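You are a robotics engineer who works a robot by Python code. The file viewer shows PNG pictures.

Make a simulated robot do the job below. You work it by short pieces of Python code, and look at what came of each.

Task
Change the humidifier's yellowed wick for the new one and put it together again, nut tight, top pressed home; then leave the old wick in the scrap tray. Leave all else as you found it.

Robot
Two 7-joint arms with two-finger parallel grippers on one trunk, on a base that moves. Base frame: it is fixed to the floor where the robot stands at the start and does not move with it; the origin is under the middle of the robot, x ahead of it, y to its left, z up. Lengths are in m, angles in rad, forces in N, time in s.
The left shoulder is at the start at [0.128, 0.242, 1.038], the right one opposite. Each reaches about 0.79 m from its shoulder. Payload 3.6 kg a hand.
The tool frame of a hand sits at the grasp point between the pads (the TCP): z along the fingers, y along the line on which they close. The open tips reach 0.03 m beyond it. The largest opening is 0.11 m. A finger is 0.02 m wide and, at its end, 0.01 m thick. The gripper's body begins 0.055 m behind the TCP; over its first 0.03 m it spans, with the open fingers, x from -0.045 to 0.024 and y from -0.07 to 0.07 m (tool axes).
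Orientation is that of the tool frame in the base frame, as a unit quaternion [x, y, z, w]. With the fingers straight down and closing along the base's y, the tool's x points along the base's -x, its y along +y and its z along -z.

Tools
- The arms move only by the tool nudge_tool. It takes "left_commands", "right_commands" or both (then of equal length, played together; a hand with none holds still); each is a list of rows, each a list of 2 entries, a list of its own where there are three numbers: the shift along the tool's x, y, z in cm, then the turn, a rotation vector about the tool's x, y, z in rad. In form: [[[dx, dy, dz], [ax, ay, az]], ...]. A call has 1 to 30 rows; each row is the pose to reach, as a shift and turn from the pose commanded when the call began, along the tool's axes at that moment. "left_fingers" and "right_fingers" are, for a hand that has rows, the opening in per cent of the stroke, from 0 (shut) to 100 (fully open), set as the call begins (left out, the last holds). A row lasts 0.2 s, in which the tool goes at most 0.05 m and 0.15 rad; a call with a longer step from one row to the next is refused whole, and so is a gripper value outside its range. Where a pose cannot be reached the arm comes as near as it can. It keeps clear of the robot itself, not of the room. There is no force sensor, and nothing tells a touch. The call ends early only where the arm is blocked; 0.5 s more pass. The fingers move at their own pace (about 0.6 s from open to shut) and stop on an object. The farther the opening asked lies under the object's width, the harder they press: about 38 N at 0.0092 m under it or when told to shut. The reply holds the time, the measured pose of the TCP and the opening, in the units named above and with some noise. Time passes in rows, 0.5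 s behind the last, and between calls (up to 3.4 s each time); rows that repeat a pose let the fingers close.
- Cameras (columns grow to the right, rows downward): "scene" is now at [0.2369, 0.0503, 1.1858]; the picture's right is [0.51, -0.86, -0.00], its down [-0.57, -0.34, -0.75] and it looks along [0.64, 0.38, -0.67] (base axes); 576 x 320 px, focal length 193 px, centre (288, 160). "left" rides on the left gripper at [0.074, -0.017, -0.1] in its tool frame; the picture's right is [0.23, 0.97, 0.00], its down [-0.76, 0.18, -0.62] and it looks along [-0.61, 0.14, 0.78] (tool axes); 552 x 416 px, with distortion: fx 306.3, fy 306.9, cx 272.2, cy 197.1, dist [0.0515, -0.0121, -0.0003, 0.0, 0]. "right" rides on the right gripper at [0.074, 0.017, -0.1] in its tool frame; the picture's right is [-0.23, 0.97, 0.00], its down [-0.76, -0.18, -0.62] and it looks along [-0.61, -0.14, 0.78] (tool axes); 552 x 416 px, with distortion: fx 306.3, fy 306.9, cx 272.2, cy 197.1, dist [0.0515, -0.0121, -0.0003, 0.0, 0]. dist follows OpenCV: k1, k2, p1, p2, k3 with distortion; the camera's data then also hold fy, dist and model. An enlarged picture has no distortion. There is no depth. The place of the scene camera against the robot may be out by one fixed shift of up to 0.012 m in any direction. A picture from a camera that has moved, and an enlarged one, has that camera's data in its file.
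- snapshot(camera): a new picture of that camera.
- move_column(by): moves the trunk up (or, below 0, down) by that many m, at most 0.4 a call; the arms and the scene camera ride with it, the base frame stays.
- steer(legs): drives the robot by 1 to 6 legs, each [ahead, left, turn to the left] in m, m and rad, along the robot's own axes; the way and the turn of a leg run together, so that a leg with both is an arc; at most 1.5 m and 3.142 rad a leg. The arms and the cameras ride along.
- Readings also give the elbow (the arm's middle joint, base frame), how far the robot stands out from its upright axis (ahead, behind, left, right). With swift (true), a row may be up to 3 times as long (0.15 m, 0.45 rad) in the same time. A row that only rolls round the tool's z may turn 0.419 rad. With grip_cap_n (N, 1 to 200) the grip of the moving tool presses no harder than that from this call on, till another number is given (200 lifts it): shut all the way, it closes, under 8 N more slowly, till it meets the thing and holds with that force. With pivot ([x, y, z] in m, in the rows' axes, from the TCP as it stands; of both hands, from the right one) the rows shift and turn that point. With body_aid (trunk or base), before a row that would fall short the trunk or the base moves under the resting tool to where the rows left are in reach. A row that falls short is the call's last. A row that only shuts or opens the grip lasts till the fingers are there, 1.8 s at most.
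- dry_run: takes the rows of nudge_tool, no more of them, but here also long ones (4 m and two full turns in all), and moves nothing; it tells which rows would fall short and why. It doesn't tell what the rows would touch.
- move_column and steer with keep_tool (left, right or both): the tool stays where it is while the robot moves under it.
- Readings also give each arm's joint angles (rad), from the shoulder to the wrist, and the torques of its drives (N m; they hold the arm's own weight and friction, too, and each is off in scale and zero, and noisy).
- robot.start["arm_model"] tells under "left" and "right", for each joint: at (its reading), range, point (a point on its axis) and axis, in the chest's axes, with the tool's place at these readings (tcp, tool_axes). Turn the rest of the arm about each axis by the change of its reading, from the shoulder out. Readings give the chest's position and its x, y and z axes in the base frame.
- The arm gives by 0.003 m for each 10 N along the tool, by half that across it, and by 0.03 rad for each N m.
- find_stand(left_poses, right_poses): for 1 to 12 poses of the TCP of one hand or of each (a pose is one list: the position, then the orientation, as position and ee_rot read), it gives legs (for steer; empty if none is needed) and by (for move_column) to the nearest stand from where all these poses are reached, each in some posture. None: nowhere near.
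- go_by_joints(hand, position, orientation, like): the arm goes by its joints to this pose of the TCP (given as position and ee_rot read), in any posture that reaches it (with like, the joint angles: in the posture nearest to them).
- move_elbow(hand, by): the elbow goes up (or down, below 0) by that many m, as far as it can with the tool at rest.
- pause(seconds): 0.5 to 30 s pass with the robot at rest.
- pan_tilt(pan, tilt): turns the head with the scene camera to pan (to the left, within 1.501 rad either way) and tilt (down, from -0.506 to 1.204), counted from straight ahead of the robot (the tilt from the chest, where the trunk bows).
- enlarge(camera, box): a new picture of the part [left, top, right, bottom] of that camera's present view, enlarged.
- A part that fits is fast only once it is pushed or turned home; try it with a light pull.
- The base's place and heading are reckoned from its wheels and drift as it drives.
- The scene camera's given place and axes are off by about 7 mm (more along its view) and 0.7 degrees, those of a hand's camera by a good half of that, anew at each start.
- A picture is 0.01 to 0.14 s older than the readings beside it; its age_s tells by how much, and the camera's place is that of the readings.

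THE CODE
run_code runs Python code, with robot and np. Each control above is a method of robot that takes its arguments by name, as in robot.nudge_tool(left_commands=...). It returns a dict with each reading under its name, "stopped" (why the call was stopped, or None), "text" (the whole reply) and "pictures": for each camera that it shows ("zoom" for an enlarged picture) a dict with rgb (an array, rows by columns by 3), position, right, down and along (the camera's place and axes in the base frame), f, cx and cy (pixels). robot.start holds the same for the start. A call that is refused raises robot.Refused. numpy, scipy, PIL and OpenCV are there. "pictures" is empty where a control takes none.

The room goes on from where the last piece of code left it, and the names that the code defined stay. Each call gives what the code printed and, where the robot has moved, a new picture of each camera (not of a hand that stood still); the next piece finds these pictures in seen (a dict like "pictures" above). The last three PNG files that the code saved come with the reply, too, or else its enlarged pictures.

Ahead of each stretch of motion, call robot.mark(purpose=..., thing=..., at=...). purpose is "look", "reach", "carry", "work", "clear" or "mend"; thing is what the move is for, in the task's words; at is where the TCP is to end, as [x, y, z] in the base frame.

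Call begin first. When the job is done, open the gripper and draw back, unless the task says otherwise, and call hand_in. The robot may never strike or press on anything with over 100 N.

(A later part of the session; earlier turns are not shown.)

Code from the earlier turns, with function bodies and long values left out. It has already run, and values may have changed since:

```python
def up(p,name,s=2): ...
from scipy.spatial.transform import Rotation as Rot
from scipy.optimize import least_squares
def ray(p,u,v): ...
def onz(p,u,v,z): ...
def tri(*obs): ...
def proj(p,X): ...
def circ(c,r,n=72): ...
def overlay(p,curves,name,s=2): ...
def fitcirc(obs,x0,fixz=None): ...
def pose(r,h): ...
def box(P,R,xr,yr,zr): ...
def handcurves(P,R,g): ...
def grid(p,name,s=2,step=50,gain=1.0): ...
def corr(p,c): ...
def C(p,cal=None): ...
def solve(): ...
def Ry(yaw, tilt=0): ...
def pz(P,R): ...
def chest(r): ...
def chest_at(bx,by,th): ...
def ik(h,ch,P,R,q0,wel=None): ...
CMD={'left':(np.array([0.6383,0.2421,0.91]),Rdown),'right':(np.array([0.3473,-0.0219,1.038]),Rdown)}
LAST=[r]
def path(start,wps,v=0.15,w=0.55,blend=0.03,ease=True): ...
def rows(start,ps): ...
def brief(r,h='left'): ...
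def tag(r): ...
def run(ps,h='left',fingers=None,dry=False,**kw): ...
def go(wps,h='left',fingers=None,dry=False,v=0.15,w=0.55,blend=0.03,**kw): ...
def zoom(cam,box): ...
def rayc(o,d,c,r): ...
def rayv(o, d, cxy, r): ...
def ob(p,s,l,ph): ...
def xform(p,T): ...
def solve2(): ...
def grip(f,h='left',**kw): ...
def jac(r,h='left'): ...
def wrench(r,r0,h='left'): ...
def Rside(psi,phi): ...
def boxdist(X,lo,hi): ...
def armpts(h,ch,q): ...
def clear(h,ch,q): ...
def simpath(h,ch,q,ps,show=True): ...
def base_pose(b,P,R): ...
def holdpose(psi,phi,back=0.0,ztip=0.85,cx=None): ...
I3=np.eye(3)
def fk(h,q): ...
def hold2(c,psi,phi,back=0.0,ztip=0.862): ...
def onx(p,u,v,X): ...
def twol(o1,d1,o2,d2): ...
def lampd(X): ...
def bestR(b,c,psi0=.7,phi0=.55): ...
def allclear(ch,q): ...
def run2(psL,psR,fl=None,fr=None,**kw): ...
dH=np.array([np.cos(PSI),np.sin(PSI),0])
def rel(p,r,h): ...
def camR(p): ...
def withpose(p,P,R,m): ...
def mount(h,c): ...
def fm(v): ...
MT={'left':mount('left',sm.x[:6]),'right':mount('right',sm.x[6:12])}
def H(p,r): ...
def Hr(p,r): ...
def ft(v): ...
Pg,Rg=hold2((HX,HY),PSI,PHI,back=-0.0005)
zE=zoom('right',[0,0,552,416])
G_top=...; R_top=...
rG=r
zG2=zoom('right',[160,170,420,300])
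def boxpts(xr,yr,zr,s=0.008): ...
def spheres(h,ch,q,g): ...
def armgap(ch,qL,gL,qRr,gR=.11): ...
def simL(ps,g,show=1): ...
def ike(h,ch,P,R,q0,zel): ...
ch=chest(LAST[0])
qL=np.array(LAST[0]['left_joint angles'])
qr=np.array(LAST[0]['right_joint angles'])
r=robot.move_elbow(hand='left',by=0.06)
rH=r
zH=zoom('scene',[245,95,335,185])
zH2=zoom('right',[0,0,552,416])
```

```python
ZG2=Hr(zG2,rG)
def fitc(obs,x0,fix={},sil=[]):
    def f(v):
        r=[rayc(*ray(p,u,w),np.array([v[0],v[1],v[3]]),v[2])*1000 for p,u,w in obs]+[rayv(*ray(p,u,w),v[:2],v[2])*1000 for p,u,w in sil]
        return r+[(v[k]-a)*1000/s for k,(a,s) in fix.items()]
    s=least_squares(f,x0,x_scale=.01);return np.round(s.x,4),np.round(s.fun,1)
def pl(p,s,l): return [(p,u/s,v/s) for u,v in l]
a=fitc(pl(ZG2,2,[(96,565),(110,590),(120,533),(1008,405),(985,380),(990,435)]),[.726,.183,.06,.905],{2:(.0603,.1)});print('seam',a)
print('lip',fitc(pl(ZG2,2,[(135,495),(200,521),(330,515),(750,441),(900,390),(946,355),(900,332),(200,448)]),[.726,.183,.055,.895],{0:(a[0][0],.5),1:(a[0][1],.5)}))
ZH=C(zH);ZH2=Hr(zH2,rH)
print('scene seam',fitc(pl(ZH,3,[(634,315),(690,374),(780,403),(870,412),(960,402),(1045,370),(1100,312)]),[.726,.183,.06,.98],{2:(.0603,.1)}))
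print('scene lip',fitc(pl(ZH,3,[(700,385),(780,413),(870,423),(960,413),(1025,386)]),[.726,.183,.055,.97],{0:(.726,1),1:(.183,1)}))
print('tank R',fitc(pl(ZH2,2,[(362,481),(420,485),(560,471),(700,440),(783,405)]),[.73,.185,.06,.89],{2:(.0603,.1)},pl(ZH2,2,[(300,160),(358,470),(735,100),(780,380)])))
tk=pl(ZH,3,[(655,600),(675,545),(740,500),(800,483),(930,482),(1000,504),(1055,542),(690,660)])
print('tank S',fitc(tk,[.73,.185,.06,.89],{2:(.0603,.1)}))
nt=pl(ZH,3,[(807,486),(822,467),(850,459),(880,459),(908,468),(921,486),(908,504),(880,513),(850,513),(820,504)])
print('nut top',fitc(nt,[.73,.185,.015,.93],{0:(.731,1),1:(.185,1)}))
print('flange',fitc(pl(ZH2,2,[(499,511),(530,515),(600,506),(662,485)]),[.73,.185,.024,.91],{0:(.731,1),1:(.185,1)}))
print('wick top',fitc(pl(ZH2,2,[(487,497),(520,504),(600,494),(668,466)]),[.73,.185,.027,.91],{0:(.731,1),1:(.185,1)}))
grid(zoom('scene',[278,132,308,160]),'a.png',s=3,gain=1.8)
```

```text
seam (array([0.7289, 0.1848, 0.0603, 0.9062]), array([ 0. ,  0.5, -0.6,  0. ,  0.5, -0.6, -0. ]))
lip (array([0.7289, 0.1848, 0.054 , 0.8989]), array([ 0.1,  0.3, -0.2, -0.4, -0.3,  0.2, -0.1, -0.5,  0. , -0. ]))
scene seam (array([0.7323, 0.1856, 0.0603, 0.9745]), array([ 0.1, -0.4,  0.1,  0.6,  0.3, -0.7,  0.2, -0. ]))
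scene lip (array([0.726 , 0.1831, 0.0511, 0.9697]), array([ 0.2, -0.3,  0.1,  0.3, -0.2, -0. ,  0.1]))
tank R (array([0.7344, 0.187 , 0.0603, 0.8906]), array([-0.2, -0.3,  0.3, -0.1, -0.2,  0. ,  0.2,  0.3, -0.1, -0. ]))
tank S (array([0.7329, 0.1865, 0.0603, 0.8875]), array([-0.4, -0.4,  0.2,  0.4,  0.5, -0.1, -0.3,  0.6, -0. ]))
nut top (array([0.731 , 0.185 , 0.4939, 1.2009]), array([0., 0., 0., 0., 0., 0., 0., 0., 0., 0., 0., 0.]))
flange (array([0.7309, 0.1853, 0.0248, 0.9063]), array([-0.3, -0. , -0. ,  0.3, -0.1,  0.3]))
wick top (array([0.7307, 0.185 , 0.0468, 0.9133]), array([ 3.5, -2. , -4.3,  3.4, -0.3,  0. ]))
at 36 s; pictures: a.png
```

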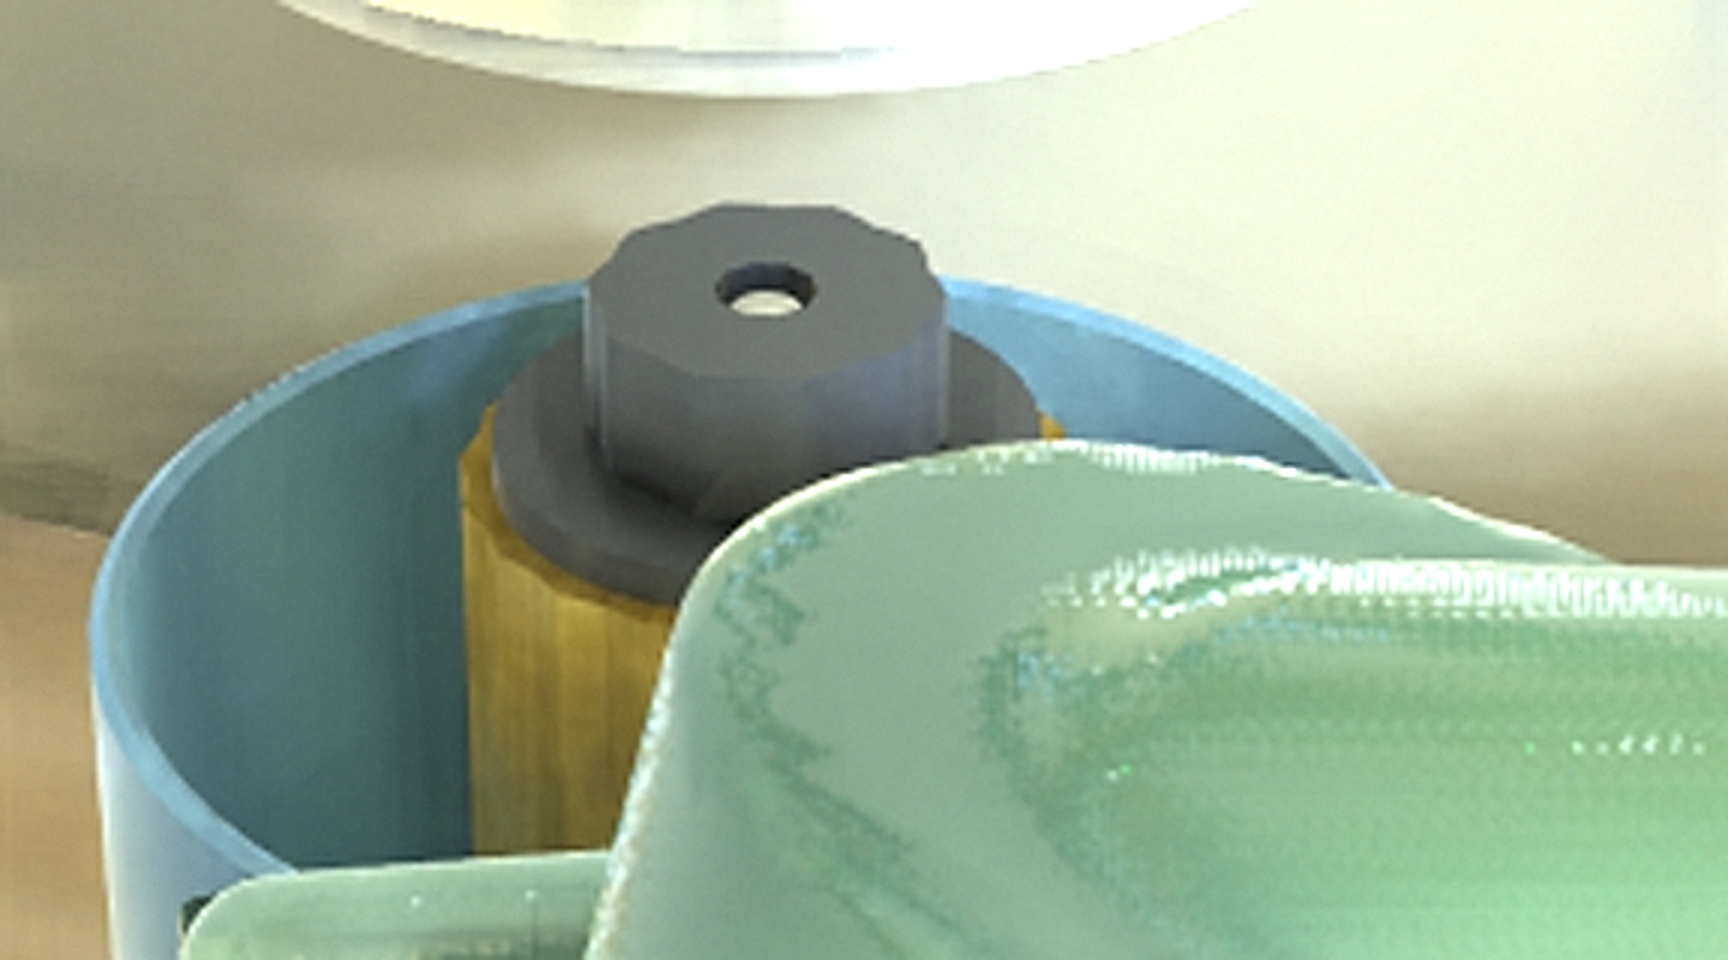

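```python
yawS=0.1;Rz=Rot.from_euler('z',yawS);R_set=Rz*R_top;P_set=np.array([.778,.02,0.904])+Rz.apply([-.0074,0,0])
ps=path(CMD['left'],[((.76,.11,1.072),R_set),(P_set+[0,0,.135],R_set),(P_set+[0,0,.012],R_set)],v=.15,blend=.04)
ps+=path(ps[-1],[(P_set,R_set)],v=.03)
o=simL(ps,.037,3);print(min(a[3][0] for a in o));run(ps,dry=True)
```

```text
0 [0.722 0.176 1.075] [ 2.39  0.48 -1.74  1.22  2.27 -1.8   1.26] e 0.0 el [0.421 0.339 1.176] gap 0.103 [0.6  0.14 1.12]
3 [0.756 0.109 1.069] [ 2.34  0.21 -1.76  0.92  2.27 -1.8   1.31] e 0.0 el [0.449 0.258 1.174] gap 0.103 [0.63 0.09 1.11]
6 [0.769 0.037 1.041] [ 2.27 -0.02 -1.76  0.69  2.25 -1.76  1.3 ] e 0.0 el [0.46  0.186 1.154] gap 0.096 [0.65 0.03 1.08]
9 [0.771 0.019 0.971] [ 2.18 -0.01 -1.82  0.81  2.13 -1.61  1.35] e 0.0 el [0.47  0.19  1.125] gap 0.059 [0.55 0.12 1.13]
12 [0.771 0.019 0.916] [ 2.1   0.02 -1.86  0.89  2.04 -1.49  1.38] e 0.0 el [0.476 0.199 1.102] gap 0.026 [0.57 0.12 1.1 ]
15 [0.771 0.019 0.908] [ 2.09  0.02 -1.87  0.9   2.02 -1.48  1.38] e 0.0 el [0.477 0.2   1.098] gap 0.021 [0.58 0.11 1.09]
17 [0.771 0.019 0.904] [ 2.09  0.02 -1.87  0.9   2.02 -1.47  1.38] e 0.0 el [0.477 0.2   1.096] gap 0.019 [0.58 0.11 1.09]
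0.019
18 rows; every row is in reach
at 36 s; pictures: scene
```

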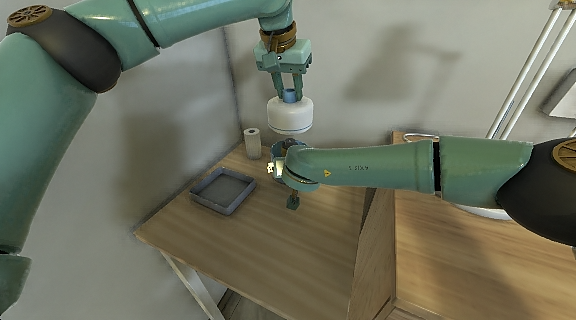

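```python
r=run(ps);print(wrench(r,rH));rI=r
grid(zoom('scene',[260,90,400,190]),'a.png',s=3,gain=1.2)
grid(zoom('right',[0,0,300,300]),'b.png',gain=1.5)
```

```text
t 39.7 stopped None P [0.77   0.0205 0.9052] err mm [-0.6  1.2  1.2] rot err [-0.002 -0.002  0.002] gap 0.0373
  q [2.086, 0.035, -1.847, 0.915, 2.002, -1.482, 1.396] tau [17.81, 1.0, 7.62, -0.84, -0.45, 0.0, 0.13] elbow [0.475, 0.203, 1.0965] chest [0.1582, -0.0319, 1.044]
["left joints allow a turn about the tool's z of: [4.363, -1.92]"]
[-9.7639  6.9933  1.9779 -1.0935 -1.7858 -0.4541]
at 40 s; pictures: scene, left, a.png, b.png
```

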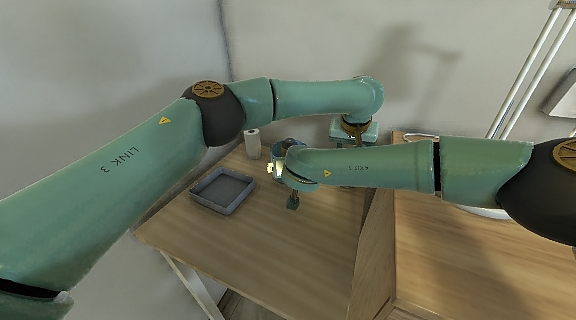

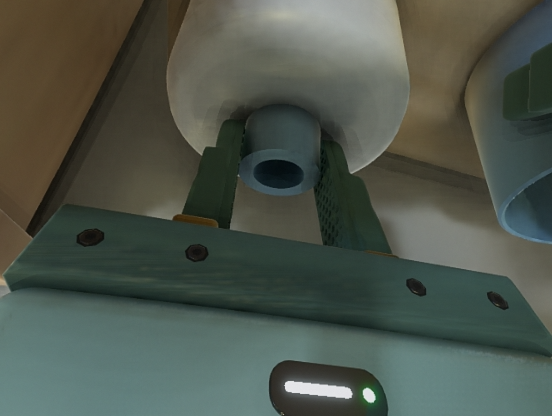

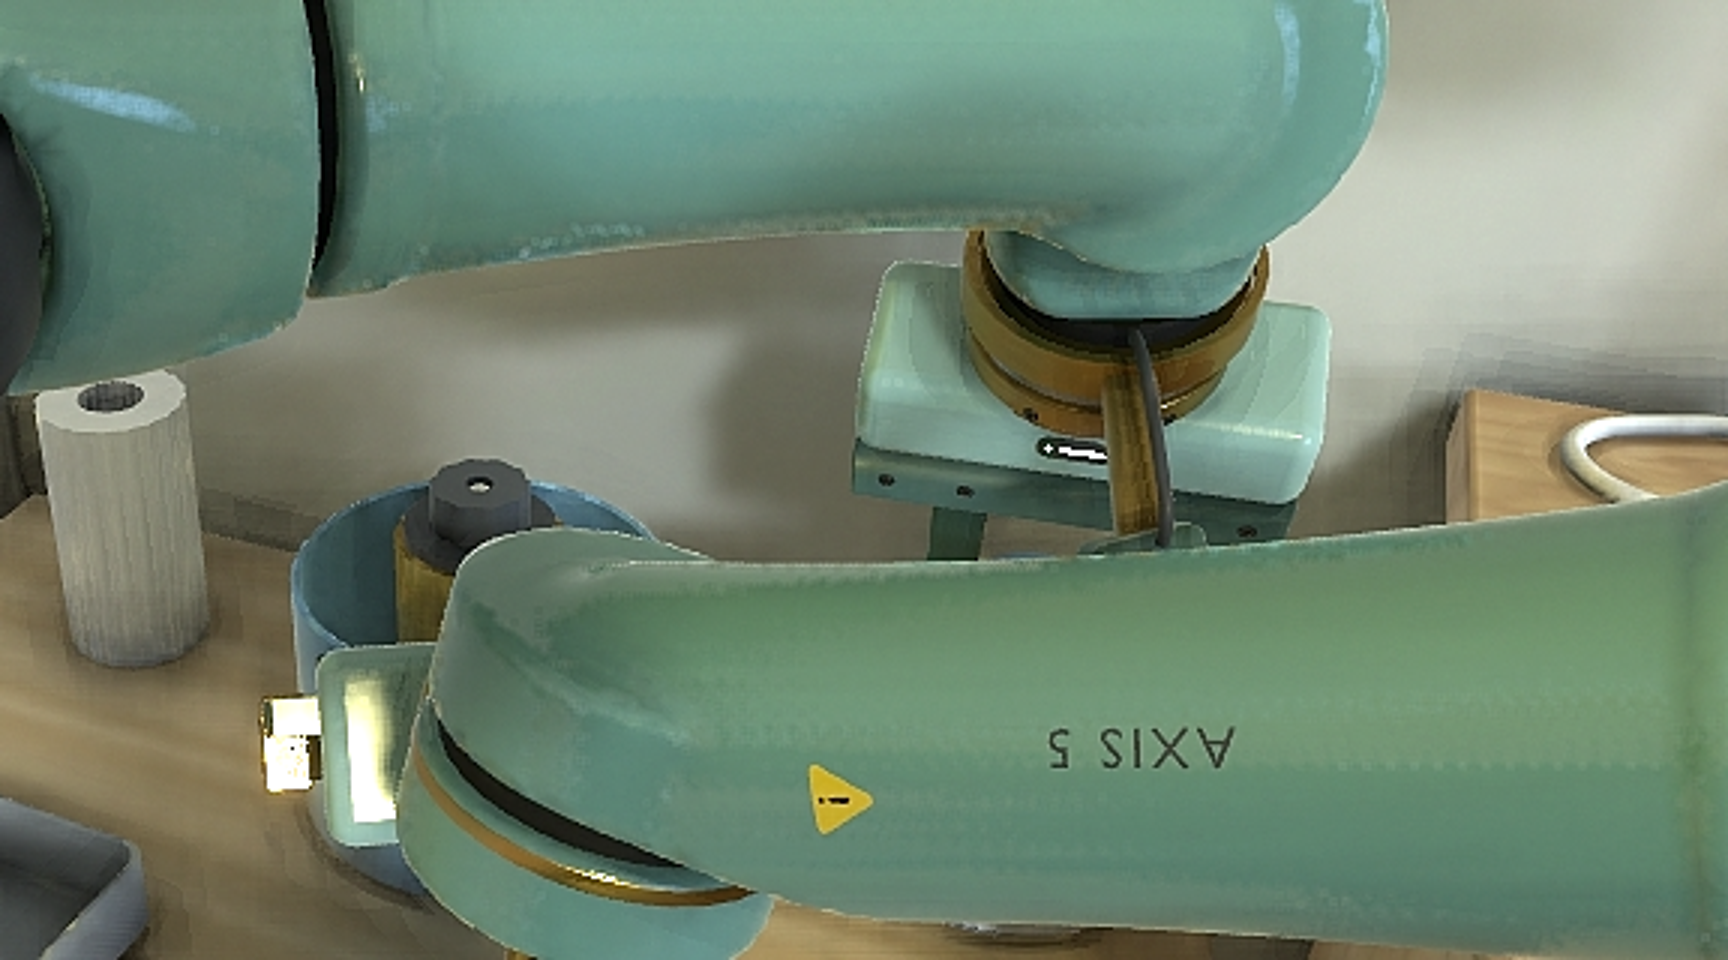

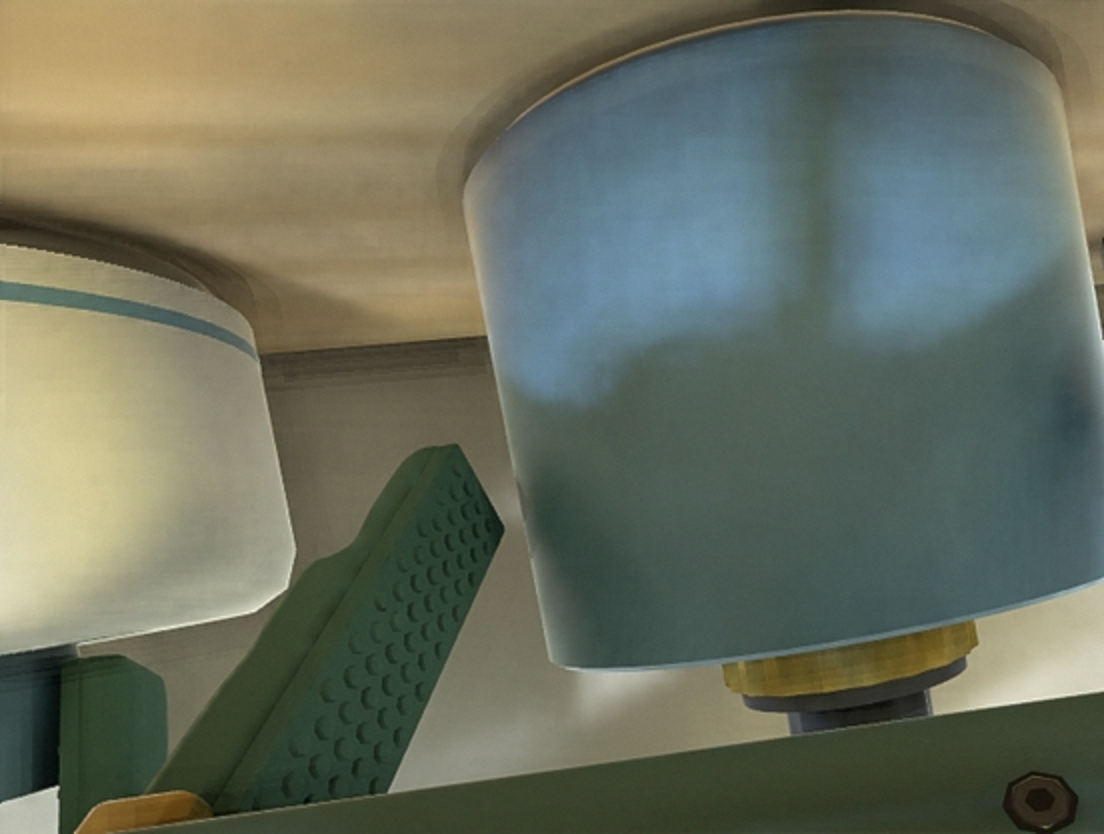

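```python
zI=zoom('left',[150,20,430,230])
robot.mark(purpose='clear',thing="humidifier's top",at=list(P_set+[-.008,0,.05]))
r=grip(58)
TX,TY=0.7325,0.186
ps=path(CMD['left'],[(P_set+[-.01,0,.06],R_set),((.745,.09,1.0),Ry(-.35,.15)),((TX,TY,1.005),Ry(-1.3,0))],v=.15,w=.62)
o=simL(ps,.064,4);print(min(a[3][0] for a in o),max(a[1] for a in o))
assert min(a[3][0] for a in o)>0.012
robot.mark(purpose='reach',thing='nut',at=[TX,TY,0.94])
r=run(ps);rJ=r
zJ=zoom('left',[130,40,430,266]);grid(zJ,'a.png',gain=1.5)
```

```text
t 40.2 stopped None P [0.7698 0.0201 0.9054] err mm [-0.8  0.8  1.4] rot err [-0.002 -0.002  0.002] gap 0.0636
  q [2.084, 0.033, -1.847, 0.911, 2.004, -1.484, 1.395] tau [16.52, 1.3, 7.05, -0.41, -0.27, -0.07, 0.14] elbow [0.475, 0.203, 1.0965] chest [0.1579, -0.0318, 1.0441]
["left joints allow a turn about the tool's z of: [4.363, -1.92]"]
0 [0.769 0.019 0.911] [ 2.09  0.03 -1.84  0.91  2.01 -1.5   1.39] e 0.0 el [0.477 0.202 1.098] gap 0.023 [0.58 0.11 1.09]
4 [0.753 0.053 0.981] [ 2.18  0.12 -1.73  0.89  2.24 -1.74  1.15] e 0.0 el [0.47  0.227 1.127] gap 0.051 [0.64 0.07 1.04]
8 [0.742 0.113 1.001] [ 2.16  0.18 -1.61  0.75  2.43 -2.05  0.67] e 0.0 el [0.469 0.246 1.125] gap 0.033 [0.71 0.08 0.97]
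12 [0.736 0.162 1.004] [ 2.14  0.24 -1.53  0.71  2.47 -2.24  0.2 ] e 0.0 el [0.468 0.263 1.118] gap 0.038 [0.69 0.15 0.97]
15 [0.732 0.186 1.005] [ 2.12  0.26 -1.49  0.68  2.48 -2.34 -0.02] e 0.0 el [0.467 0.27  1.116] gap 0.045 [0.69 0.16 0.98]
0.023 2.3788838973908636e-05
t 43.8 stopped None P [0.7322 0.1884 1.0063] err mm [-0.3  2.4  1.3] rot err [-0.004 -0.002  0.   ] gap 0.0636
  q [2.117, 0.271, -1.47, 0.707, 2.473, -2.347, -0.002] tau [16.32, 0.63, 6.21, 0.89, -0.17, -0.23, 0.1] elbow [0.469, 0.2764, 1.1157] chest [0.1577, -0.0301, 1.0456]
["left joints allow a turn about the tool's z of: [3.316, -3.142]"]
at 44 s; pictures: scene, left, a.png
```

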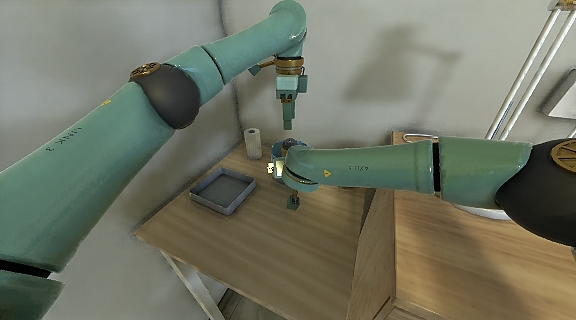

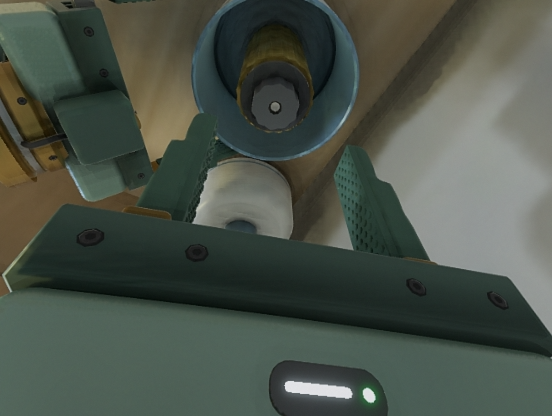

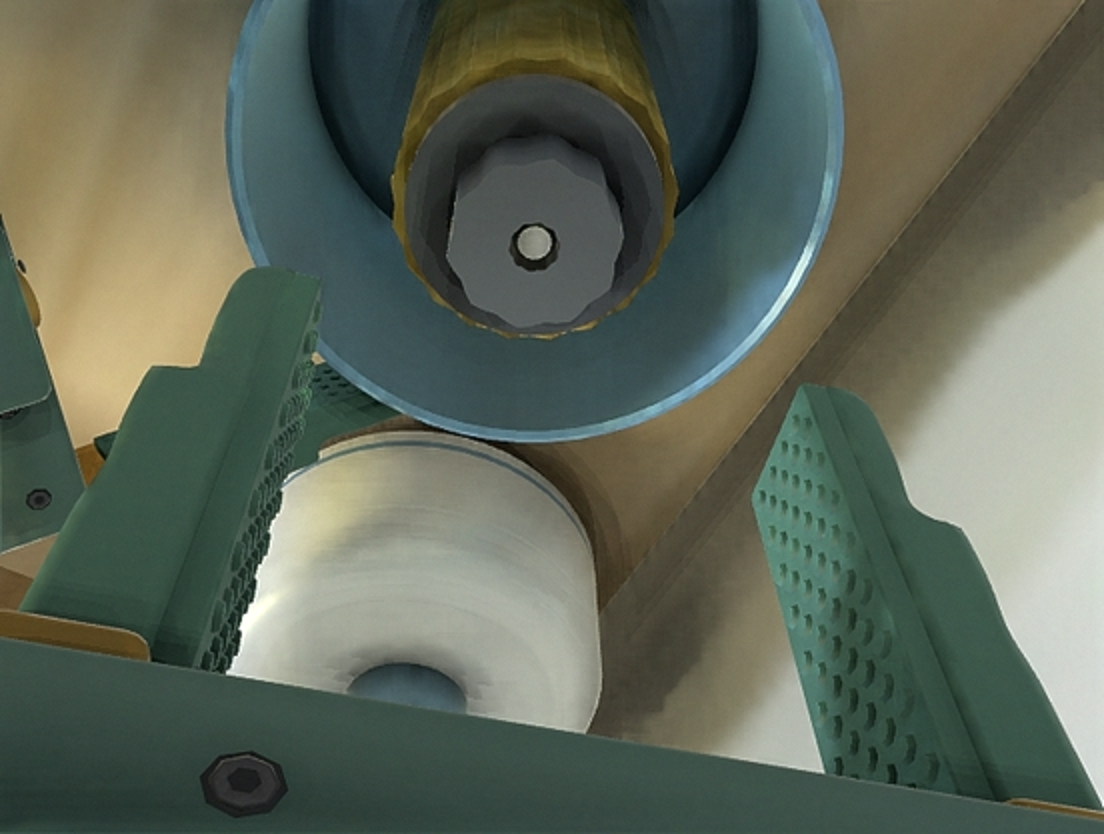

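```python
zJ2=zoom('left',[225,55,325,135]);zJs=zoom('scene',[270,112,310,162])
def rollrows(start,P,yaw0,yaw1,step=0.3):
    n=int(np.ceil(abs(yaw1-yaw0)/step))+1;u=np.arange(1,n+1);w=np.ones(n);w[0]=w[-1]=.5;u=np.cumsum(w)/w.sum()
    return [(start+(np.array(P)-start)*a,Ry(yaw0+(yaw1-yaw0)*a)) for a in u],u*(yaw1-yaw0)
def roll(P,yaw0,yaw1,step=0.3,dry=False,fingers=None,psR=None,**kw):
    P0,R0=CMD['left'];ps,an=rollrows(P0,P,yaw0,yaw1,step)
    rw=[[[float(a) for a in R0.inv().apply(p-P0)*100],[0,0,float(-t)]] for (p,_),t in zip(ps,an)]
    if dry: print(robot.dry_run(left_commands=rw)['text']);return
    a=dict(left_commands=rw,**kw)
    if fingers is not None:a['left_fingers']=fingers
    if psR:
        psR=psR+[psR[-1]]*(len(rw)-len(psR));a['right_commands']=rows(CMD['right'],psR)
    r=robot.nudge_tool(**a);CMD['left']=ps[-1];LAST[0]=r;brief(r)
    if psR:CMD['right']=psR[-1];brief(r,'right')
    print([l for l in r['text'].split('\n') if not l.startswith(('time','left_','right_','trunk travel','robot x','stands','chest','head'))]);return r
roll((TX,TY,.98),-1.3,-4.05,dry=True)
r=roll((TX,TY,.98),-1.3,-4.05);rK=r
zK=zoom('left',[225,75,335,165]);grid(zJ2,'a.png',gain=1.6);grid(zK,'b.png',gain=1.6)
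zKs=zoom('scene',[270,112,310,162]);grid(zKs,'c.png',s=3,gain=1.5)
```

```text
every row is in reach
Traceback (most recent call last):
  File "code47", line 18, in <module>
    r=roll((TX,TY,.98),-1.3,-4.05);rK=r
  File "code47", line 14, in roll
    r=robot.nudge_tool(**a);CMD['left']=ps[-1];LAST[0]=r;brief(r)
Refused: row 2 steps farther than a row can; nothing moved
at 44 s; pictures: scene, 112_zoom.png, 113_zoom.png
```

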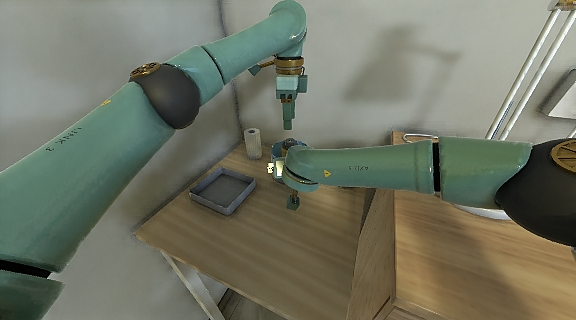

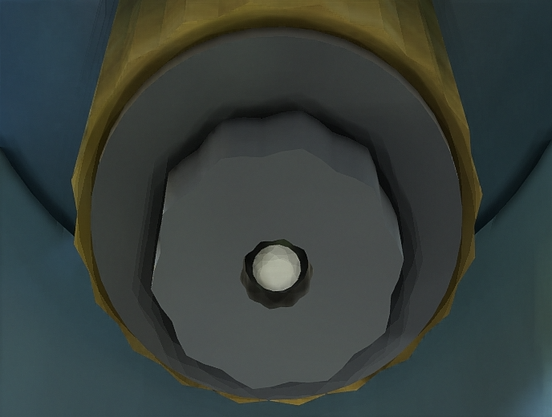

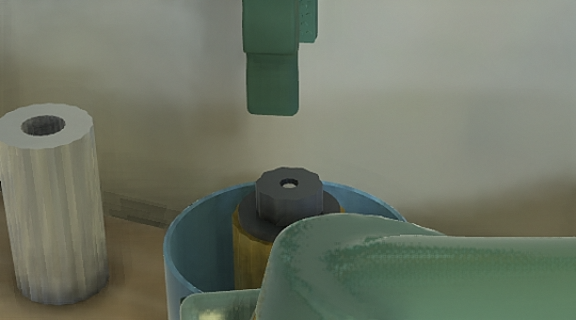

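```python
r=roll((TX,TY,.98),-1.3,-4.05,swift=True);rK=r
zK=zoom('left',[225,75,335,165]);grid(zJ2,'a.png',gain=1.6);grid(zK,'b.png',gain=1.6)
zKs=zoom('scene',[270,112,310,162]);grid(zKs,'c.png',s=3,gain=1.5)
```

```text
t 46.6 stopped None P [0.7304 0.1868 0.9812] err mm [-2.1  0.8  1.2] rot err [ 0.    -0.004  0.002] gap 0.0636
  q [1.913, 0.253, -1.014, 0.785, 2.25, -2.615, -2.541] tau [16.76, 0.2, 6.0, 2.93, -0.13, -0.05, 0.11] elbow [0.4784, 0.2729, 1.067] chest [0.1575, -0.0302, 1.0456]
["left joints allow a turn about the tool's z of: [0.524, -6.109]"]
at 47 s; pictures: scene, left, a.png, b.png, c.png
```

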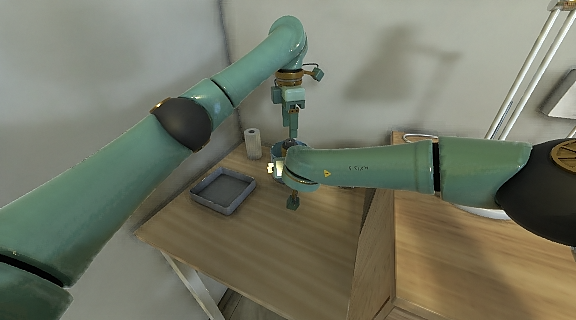

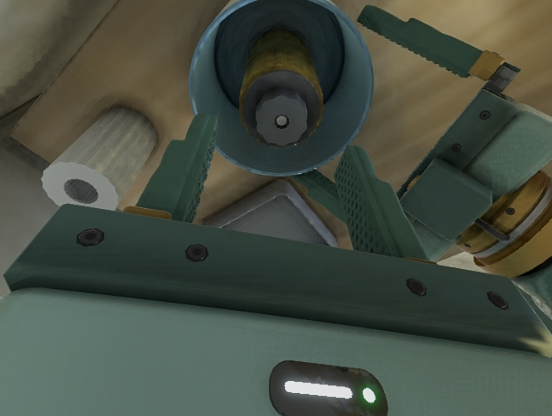

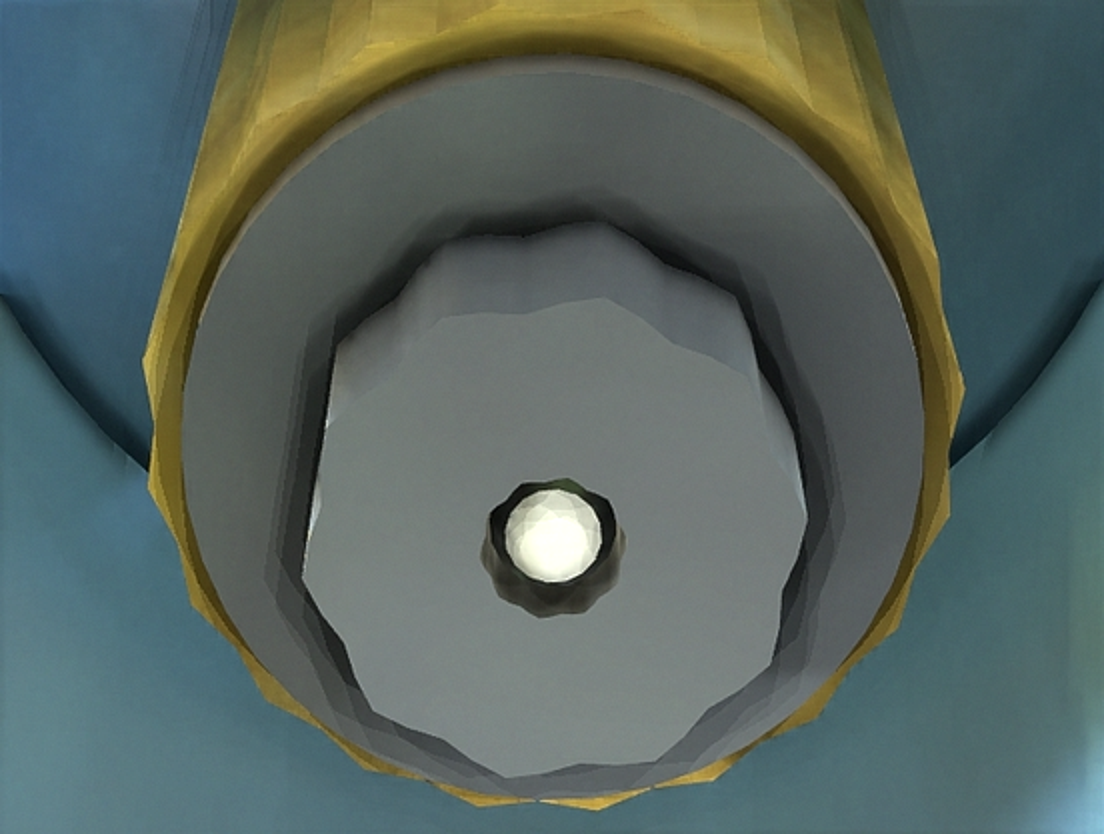

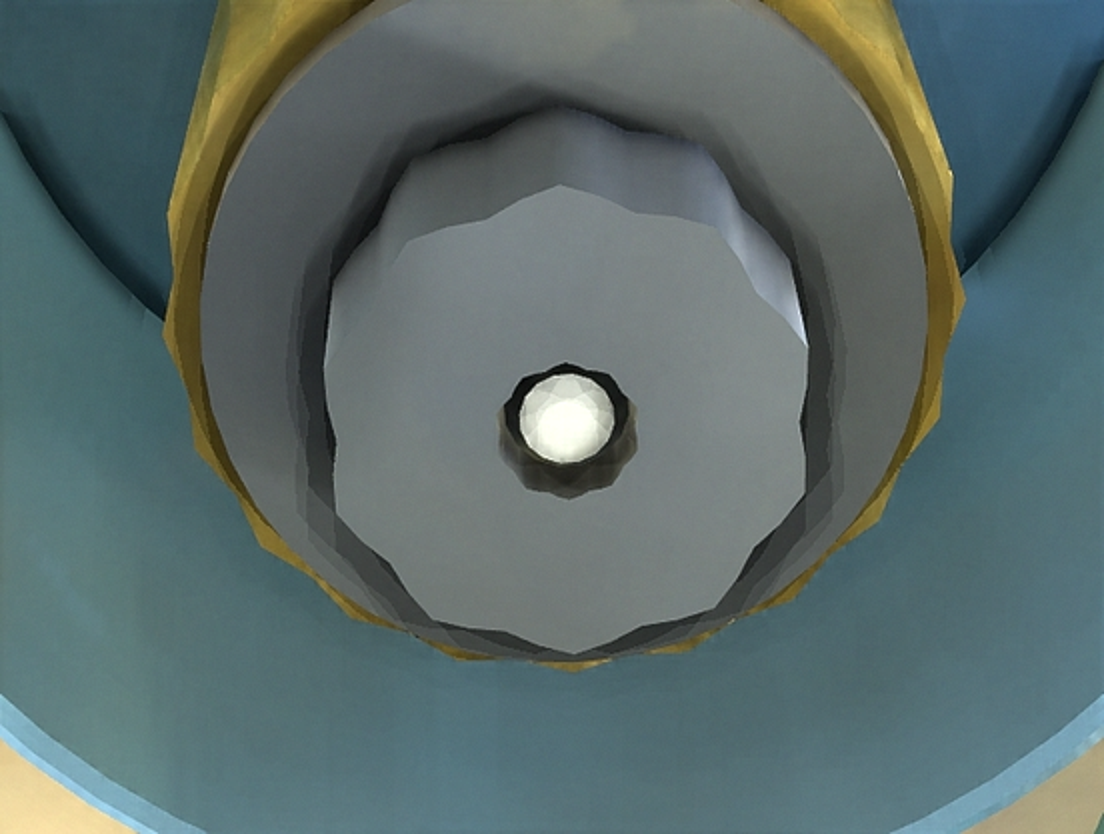

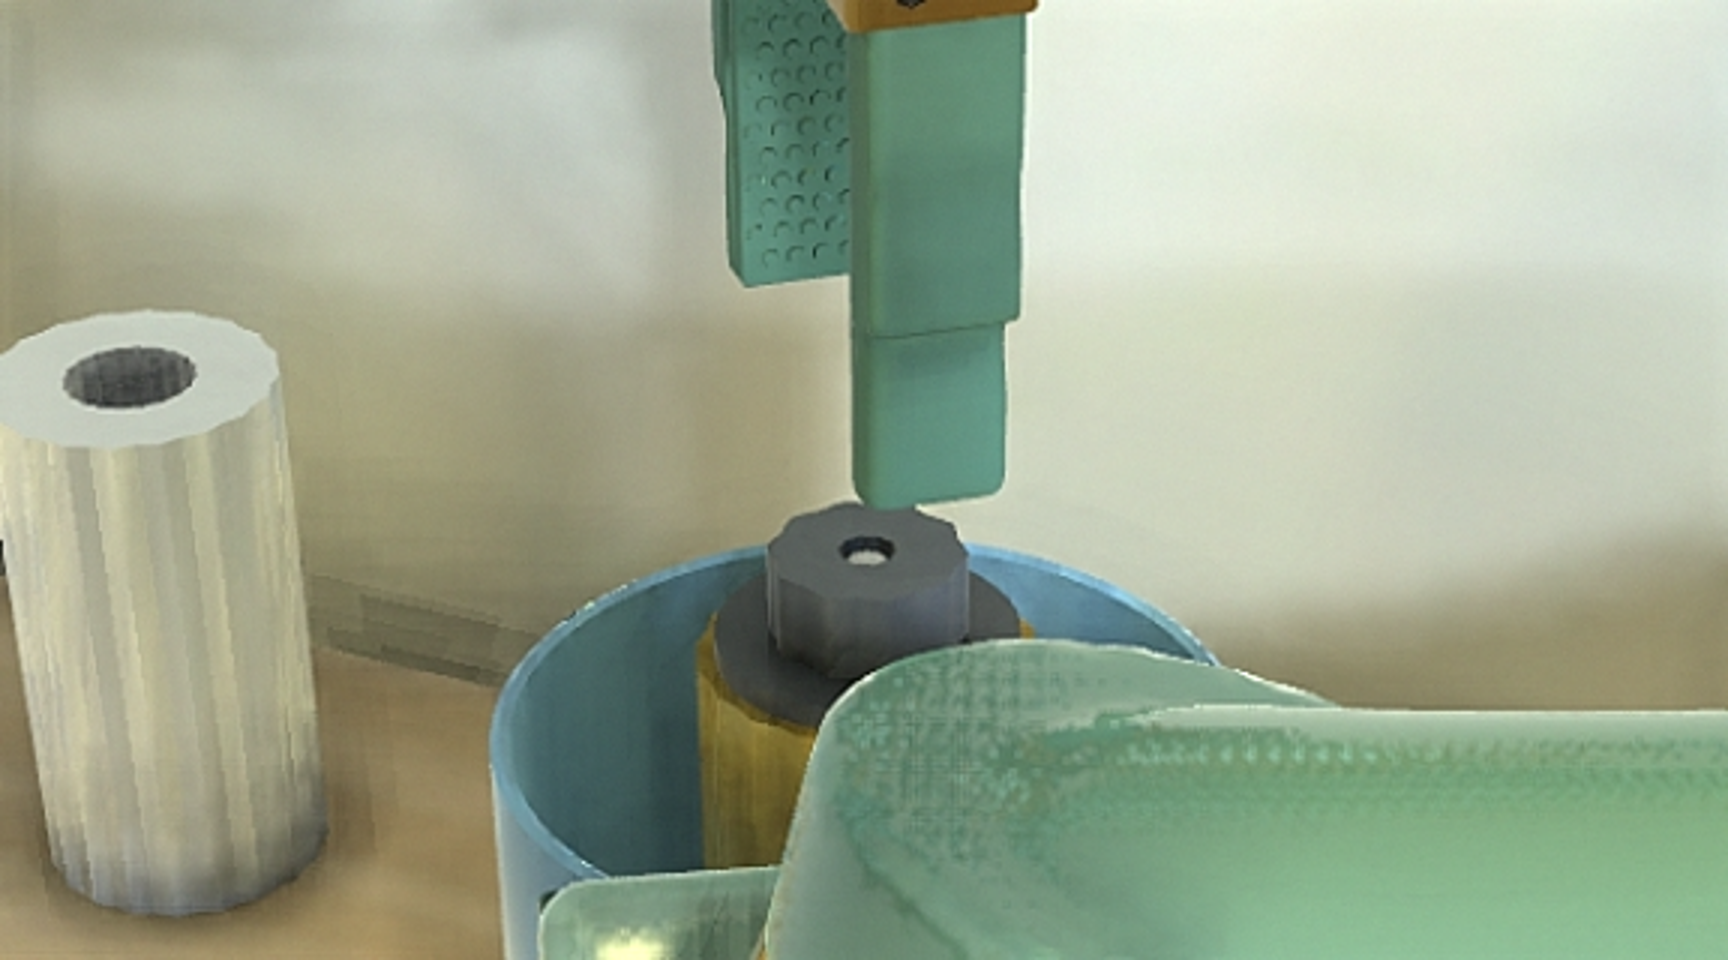

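```python
def Hc(p,P,R): return withpose(p,np.array(P),R,MT[p['cam']])
for nm,(a,b) in dict(read=(Hr(zJ2,rJ),Hr(zK,rK)),avg=(H(zJ2,rJ),H(zK,rK)),cmd=(Hc(zJ2,(TX,TY,1.005),Ry(-1.3)),Hc(zK,(TX,TY,.98),Ry(-4.05))),old=(C(zJ2),C(zK))).items():
    X,e=tri((a,553.5/2,548/2),(b,567.5/2,430.5/2));print(nm,'top',X,np.round(e,4),'bolt',tri((a,553/2,535/2),(b,567/2,418/2))[0],' +scene',tri((a,553.5/2,548/2),(b,567.5/2,430.5/2),(C(zKs),866/3,549/3)))
    print('  lobes',fitc(pl(a,2,[(604,297),(806,517),(772,665),(657,760),(505,777),(372,712),(303,577),(440,319)])+pl(b,2,[(560,184),(715,227),(807,346),(805,497),(718,608),(575,654),(432,618),(335,513),(325,365),(406,243)]),[TX,TY,.016,.925])[0])
    print('  flange',fitc(pl(a,2,[(182,430),(260,215),(555,72),(850,220),(924,440),(850,660),(560,800),(255,660)])+pl(b,2,[(201,310),(270,125),(870,125),(928,320),(855,535),(575,662),(285,535)]),[TX,TY,.024,.91])[0])
    print('  wick',fitc(pl(a,2,[(142,360),(148,485),(192,607),(268,702),(368,771),(480,807),(598,810),(714,781),(816,718),(897,629),(950,513),(965,388)])+pl(b,2,[(163,333),(195,447),(261,546),(353,617),(460,659),(575,672),(692,651),(795,601),(880,520),(940,415),(966,297)]),[TX,TY,.027,.905])[0])
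print(pose(rK,'left')[0],tri((C(zKs),866/3,549/3),(Hr(zK,rK),567.5/2,430.5/2)))
overlay(C(zKs),handcurves(*pose(rK,'left'),.0636)[:12],'a.png',3)
```

```text
read top [0.7307 0.1854 0.9224] [0.0005 0.0005] bolt [0.7307 0.1855 0.9205]  +scene (array([0.7305, 0.1854, 0.9213]), [0.0007614001478256068, 0.000543416213880861, 0.00042453009251080696])
  lobes [0.7307 0.1854 0.0154 0.9227]
  flange [0.7306 0.1854 0.0236 0.9092]
  wick [0.7308 0.1854 0.0266 0.9051]
avg top [0.7294 0.1855 0.9225] [0.0001 0.0001] bolt [0.7294 0.1856 0.9206]  +scene (array([0.7293, 0.1853, 0.9217]), [0.00025234325007645074, 0.00040964295661272165, 0.00035942438644439244])
  lobes [0.7294 0.1855 0.0155 0.9227]
  flange [0.7293 0.1855 0.0237 0.9092]
  wick [0.7293 0.1855 0.0267 0.9049]
cmd top [0.7317 0.1841 0.9209] [0.0006 0.0006] bolt [0.7316 0.1841 0.919 ]  +scene (array([0.7313, 0.1846, 0.9207]), [0.00103971046863413, 0.000646719123135657, 0.0011640769030174206])
  lobes [0.7317 0.1841 0.0154 0.9212]
  flange [0.7314 0.1841 0.0236 0.9078]
  wick [0.7315 0.1841 0.0268 0.9033]
old top [0.7282 0.1856 0.9245] [0.0003 0.0003] bolt [0.7282 0.1856 0.9226]  +scene (array([0.7281, 0.1852, 0.9228]), [0.0004389132220166572, 0.001058601917220424, 0.0008097270397142657])
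  lobes [0.7282 0.1856 0.0152 0.9247]
  flange [0.7281 0.1856 0.0232 0.9116]
  wick [0.7281 0.1855 0.0262 0.9073]
[0.7304 0.1868 0.9812] (array([0.7299, 0.1854, 0.9211]), [9.121338805543344e-05, 9.121338805555783e-05])
at 47 s; pictures: a.png
```

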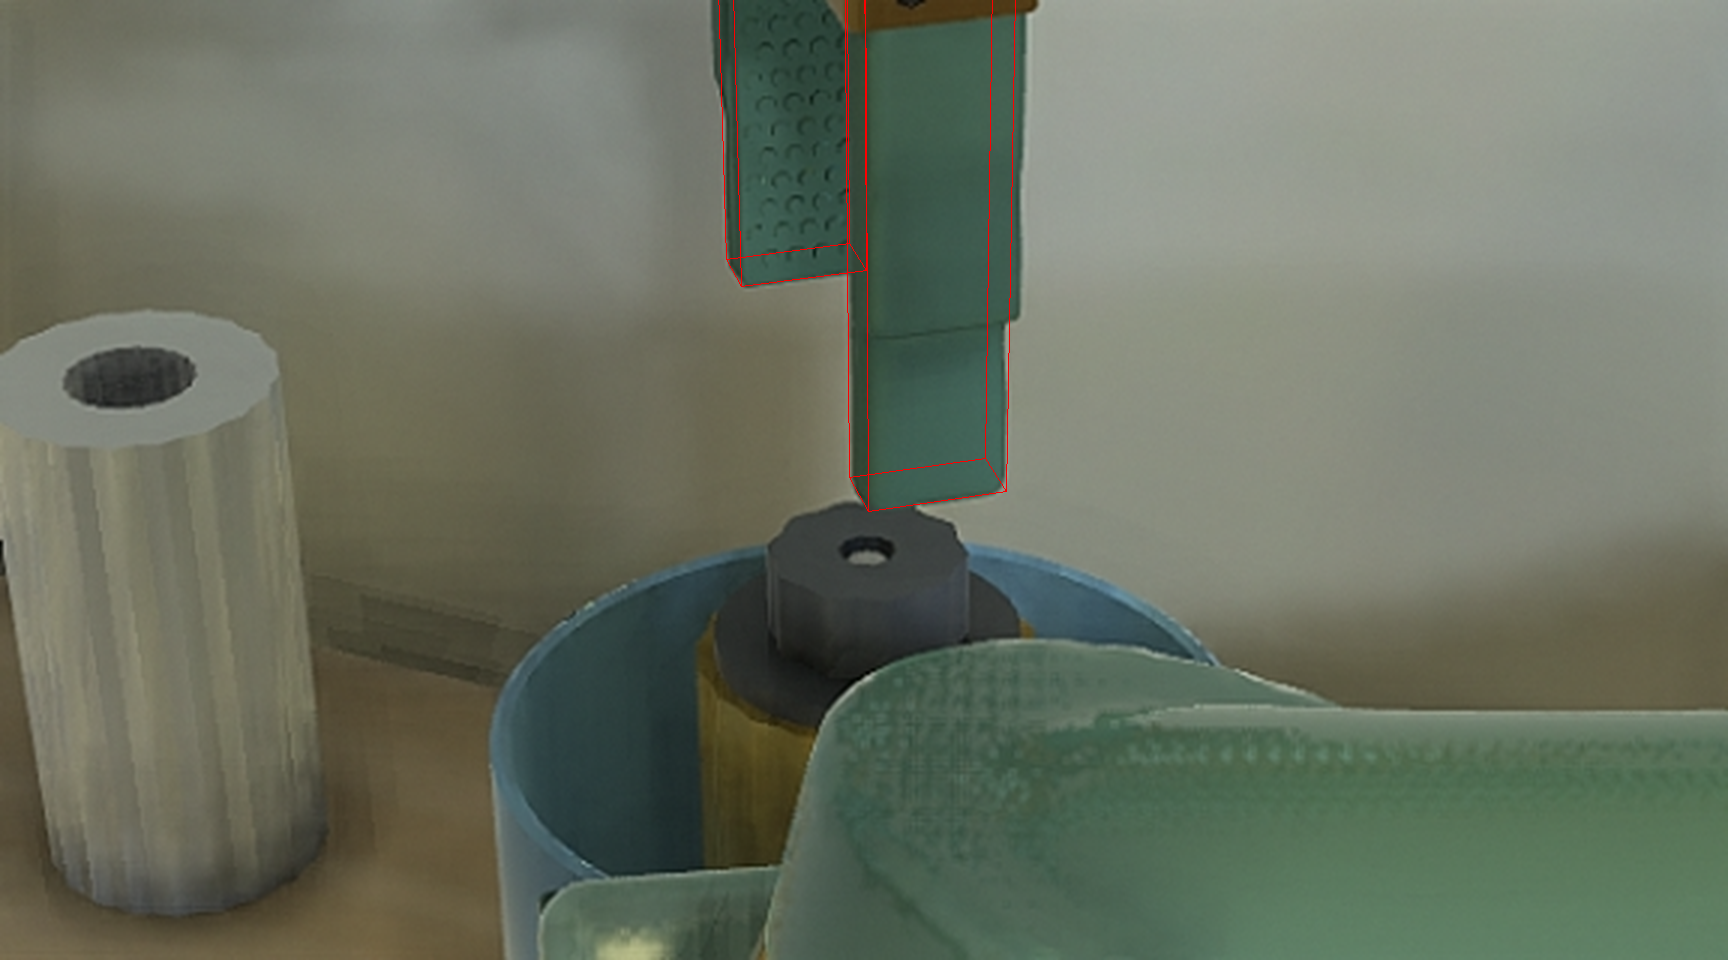

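```python
b=Hc(zK,(TX,TY,.98),Ry(-4.05));cN=np.array([.7317,.1841])
lob=[onz(b,u/2,v/2,.9212)[:2] for u,v in [(560,184),(715,227),(807,346),(805,497),(718,608),(575,654),(432,618),(335,513),(325,365),(406,243)]]
lob=np.array(lob);lob-=lob.mean(0);an=np.arctan2(lob[:,1],lob[:,0]);a0=np.angle(np.exp(10j*an).mean())/10;print('lobe angle',a0)
# closing axis is at yaw+pi/2; flats at a0+pi/10+k*pi/5
print([round(a0+np.pi/10-np.pi/2+k*np.pi/5,3) for k in range(-7,-2)])
def tankR(p,rim,sil): return fitc(pl(Hc(p,*CMD['right']),2,rim),[.73,.185,.06,.89],{2:(.0603,.05)},pl(Hc(p,*CMD['right']),2,sil))
print(tankR(zE,[(352,488),(420,490),(560,471),(700,440),(790,410)],[(290,165),(349,478),(738,90),(788,385)]))
print(tankR(zH2,[(362,481),(420,485),(560,471),(700,440),(783,405)],[(300,160),(358,470),(735,100),(780,380)]))
print(CMD['right'][0],Pg)
```

```text
lobe angle -0.0017313645330771243
[np.float64(-5.657), np.float64(-5.028), np.float64(-4.4), np.float64(-3.772), np.float64(-3.143)]
(array([0.7275, 0.1829, 0.0603, 0.8882]), array([ 0.3,  0.2, -0. , -0.5,  0.1, -0.1, -0.1, -0.1,  0.1, -0. ]))
(array([0.7332, 0.1861, 0.0603, 0.8888]), array([-0.3, -0.3,  0.4, -0.1, -0.2,  0.1,  0.2,  0.2, -0.1, -0. ]))
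[0.6793 0.1552 0.8722] [0.6793 0.1552 0.8722]
at 47 s; pictures: none, as the robot has not moved
```

```python
NX,NY,NZ=0.7317,0.1843,0.9395
Pg2=Pg+0.0065*dH
robot.mark(purpose='reach',thing='nut',at=[NX,NY,NZ])
r=run2(path(CMD['left'],[((NX,NY,.955),Ry(-4.40)),((NX,NY,NZ),Ry(-4.40))],v=.06,w=.55,blend=.008),path(CMD['right'],[(Pg2,Rg)],v=.02),fl=48)
zL0=zoom('left',[170,90,400,260]);grid(zL0,'a.png',gain=1.6)
grid(zoom('scene',[270,112,310,162]),'b.png',s=3,gain=1.5)
grid(zoom('right',[0,0,552,416]),'c.png',gain=1.5)
```

```text
t 48.8 stopped None P [0.7312 0.1856 0.94  ] err mm [-0.5  1.3  0.5] rot err [-0.004 -0.002  0.004] gap 0.0523
  q [1.782, 0.255, -0.894, 0.867, 2.128, -2.62, -2.875] tau [17.16, 0.7, 5.76, 3.4, -0.09, -0.07, 0.13] elbow [0.4766, 0.2786, 1.0283] chest [0.1574, -0.0303, 1.0457]
t 48.8 stopped None P [0.6841 0.1582 0.8752] err mm [-0.8 -0.2  3. ] rot err [ 0.004 -0.004  0.001] gap 0.11
  q [2.058, -0.18, -1.988, 1.299, -2.56, 0.942, -1.887] tau [14.14, 2.52, 6.57, -2.24, -0.66, -0.13, 0.0] elbow [0.4768, -0.1799, 1.0826] chest [0.1574, -0.0303, 1.0457]
at 49 s; pictures: scene, right, left, a.png, b.png, c.png
```

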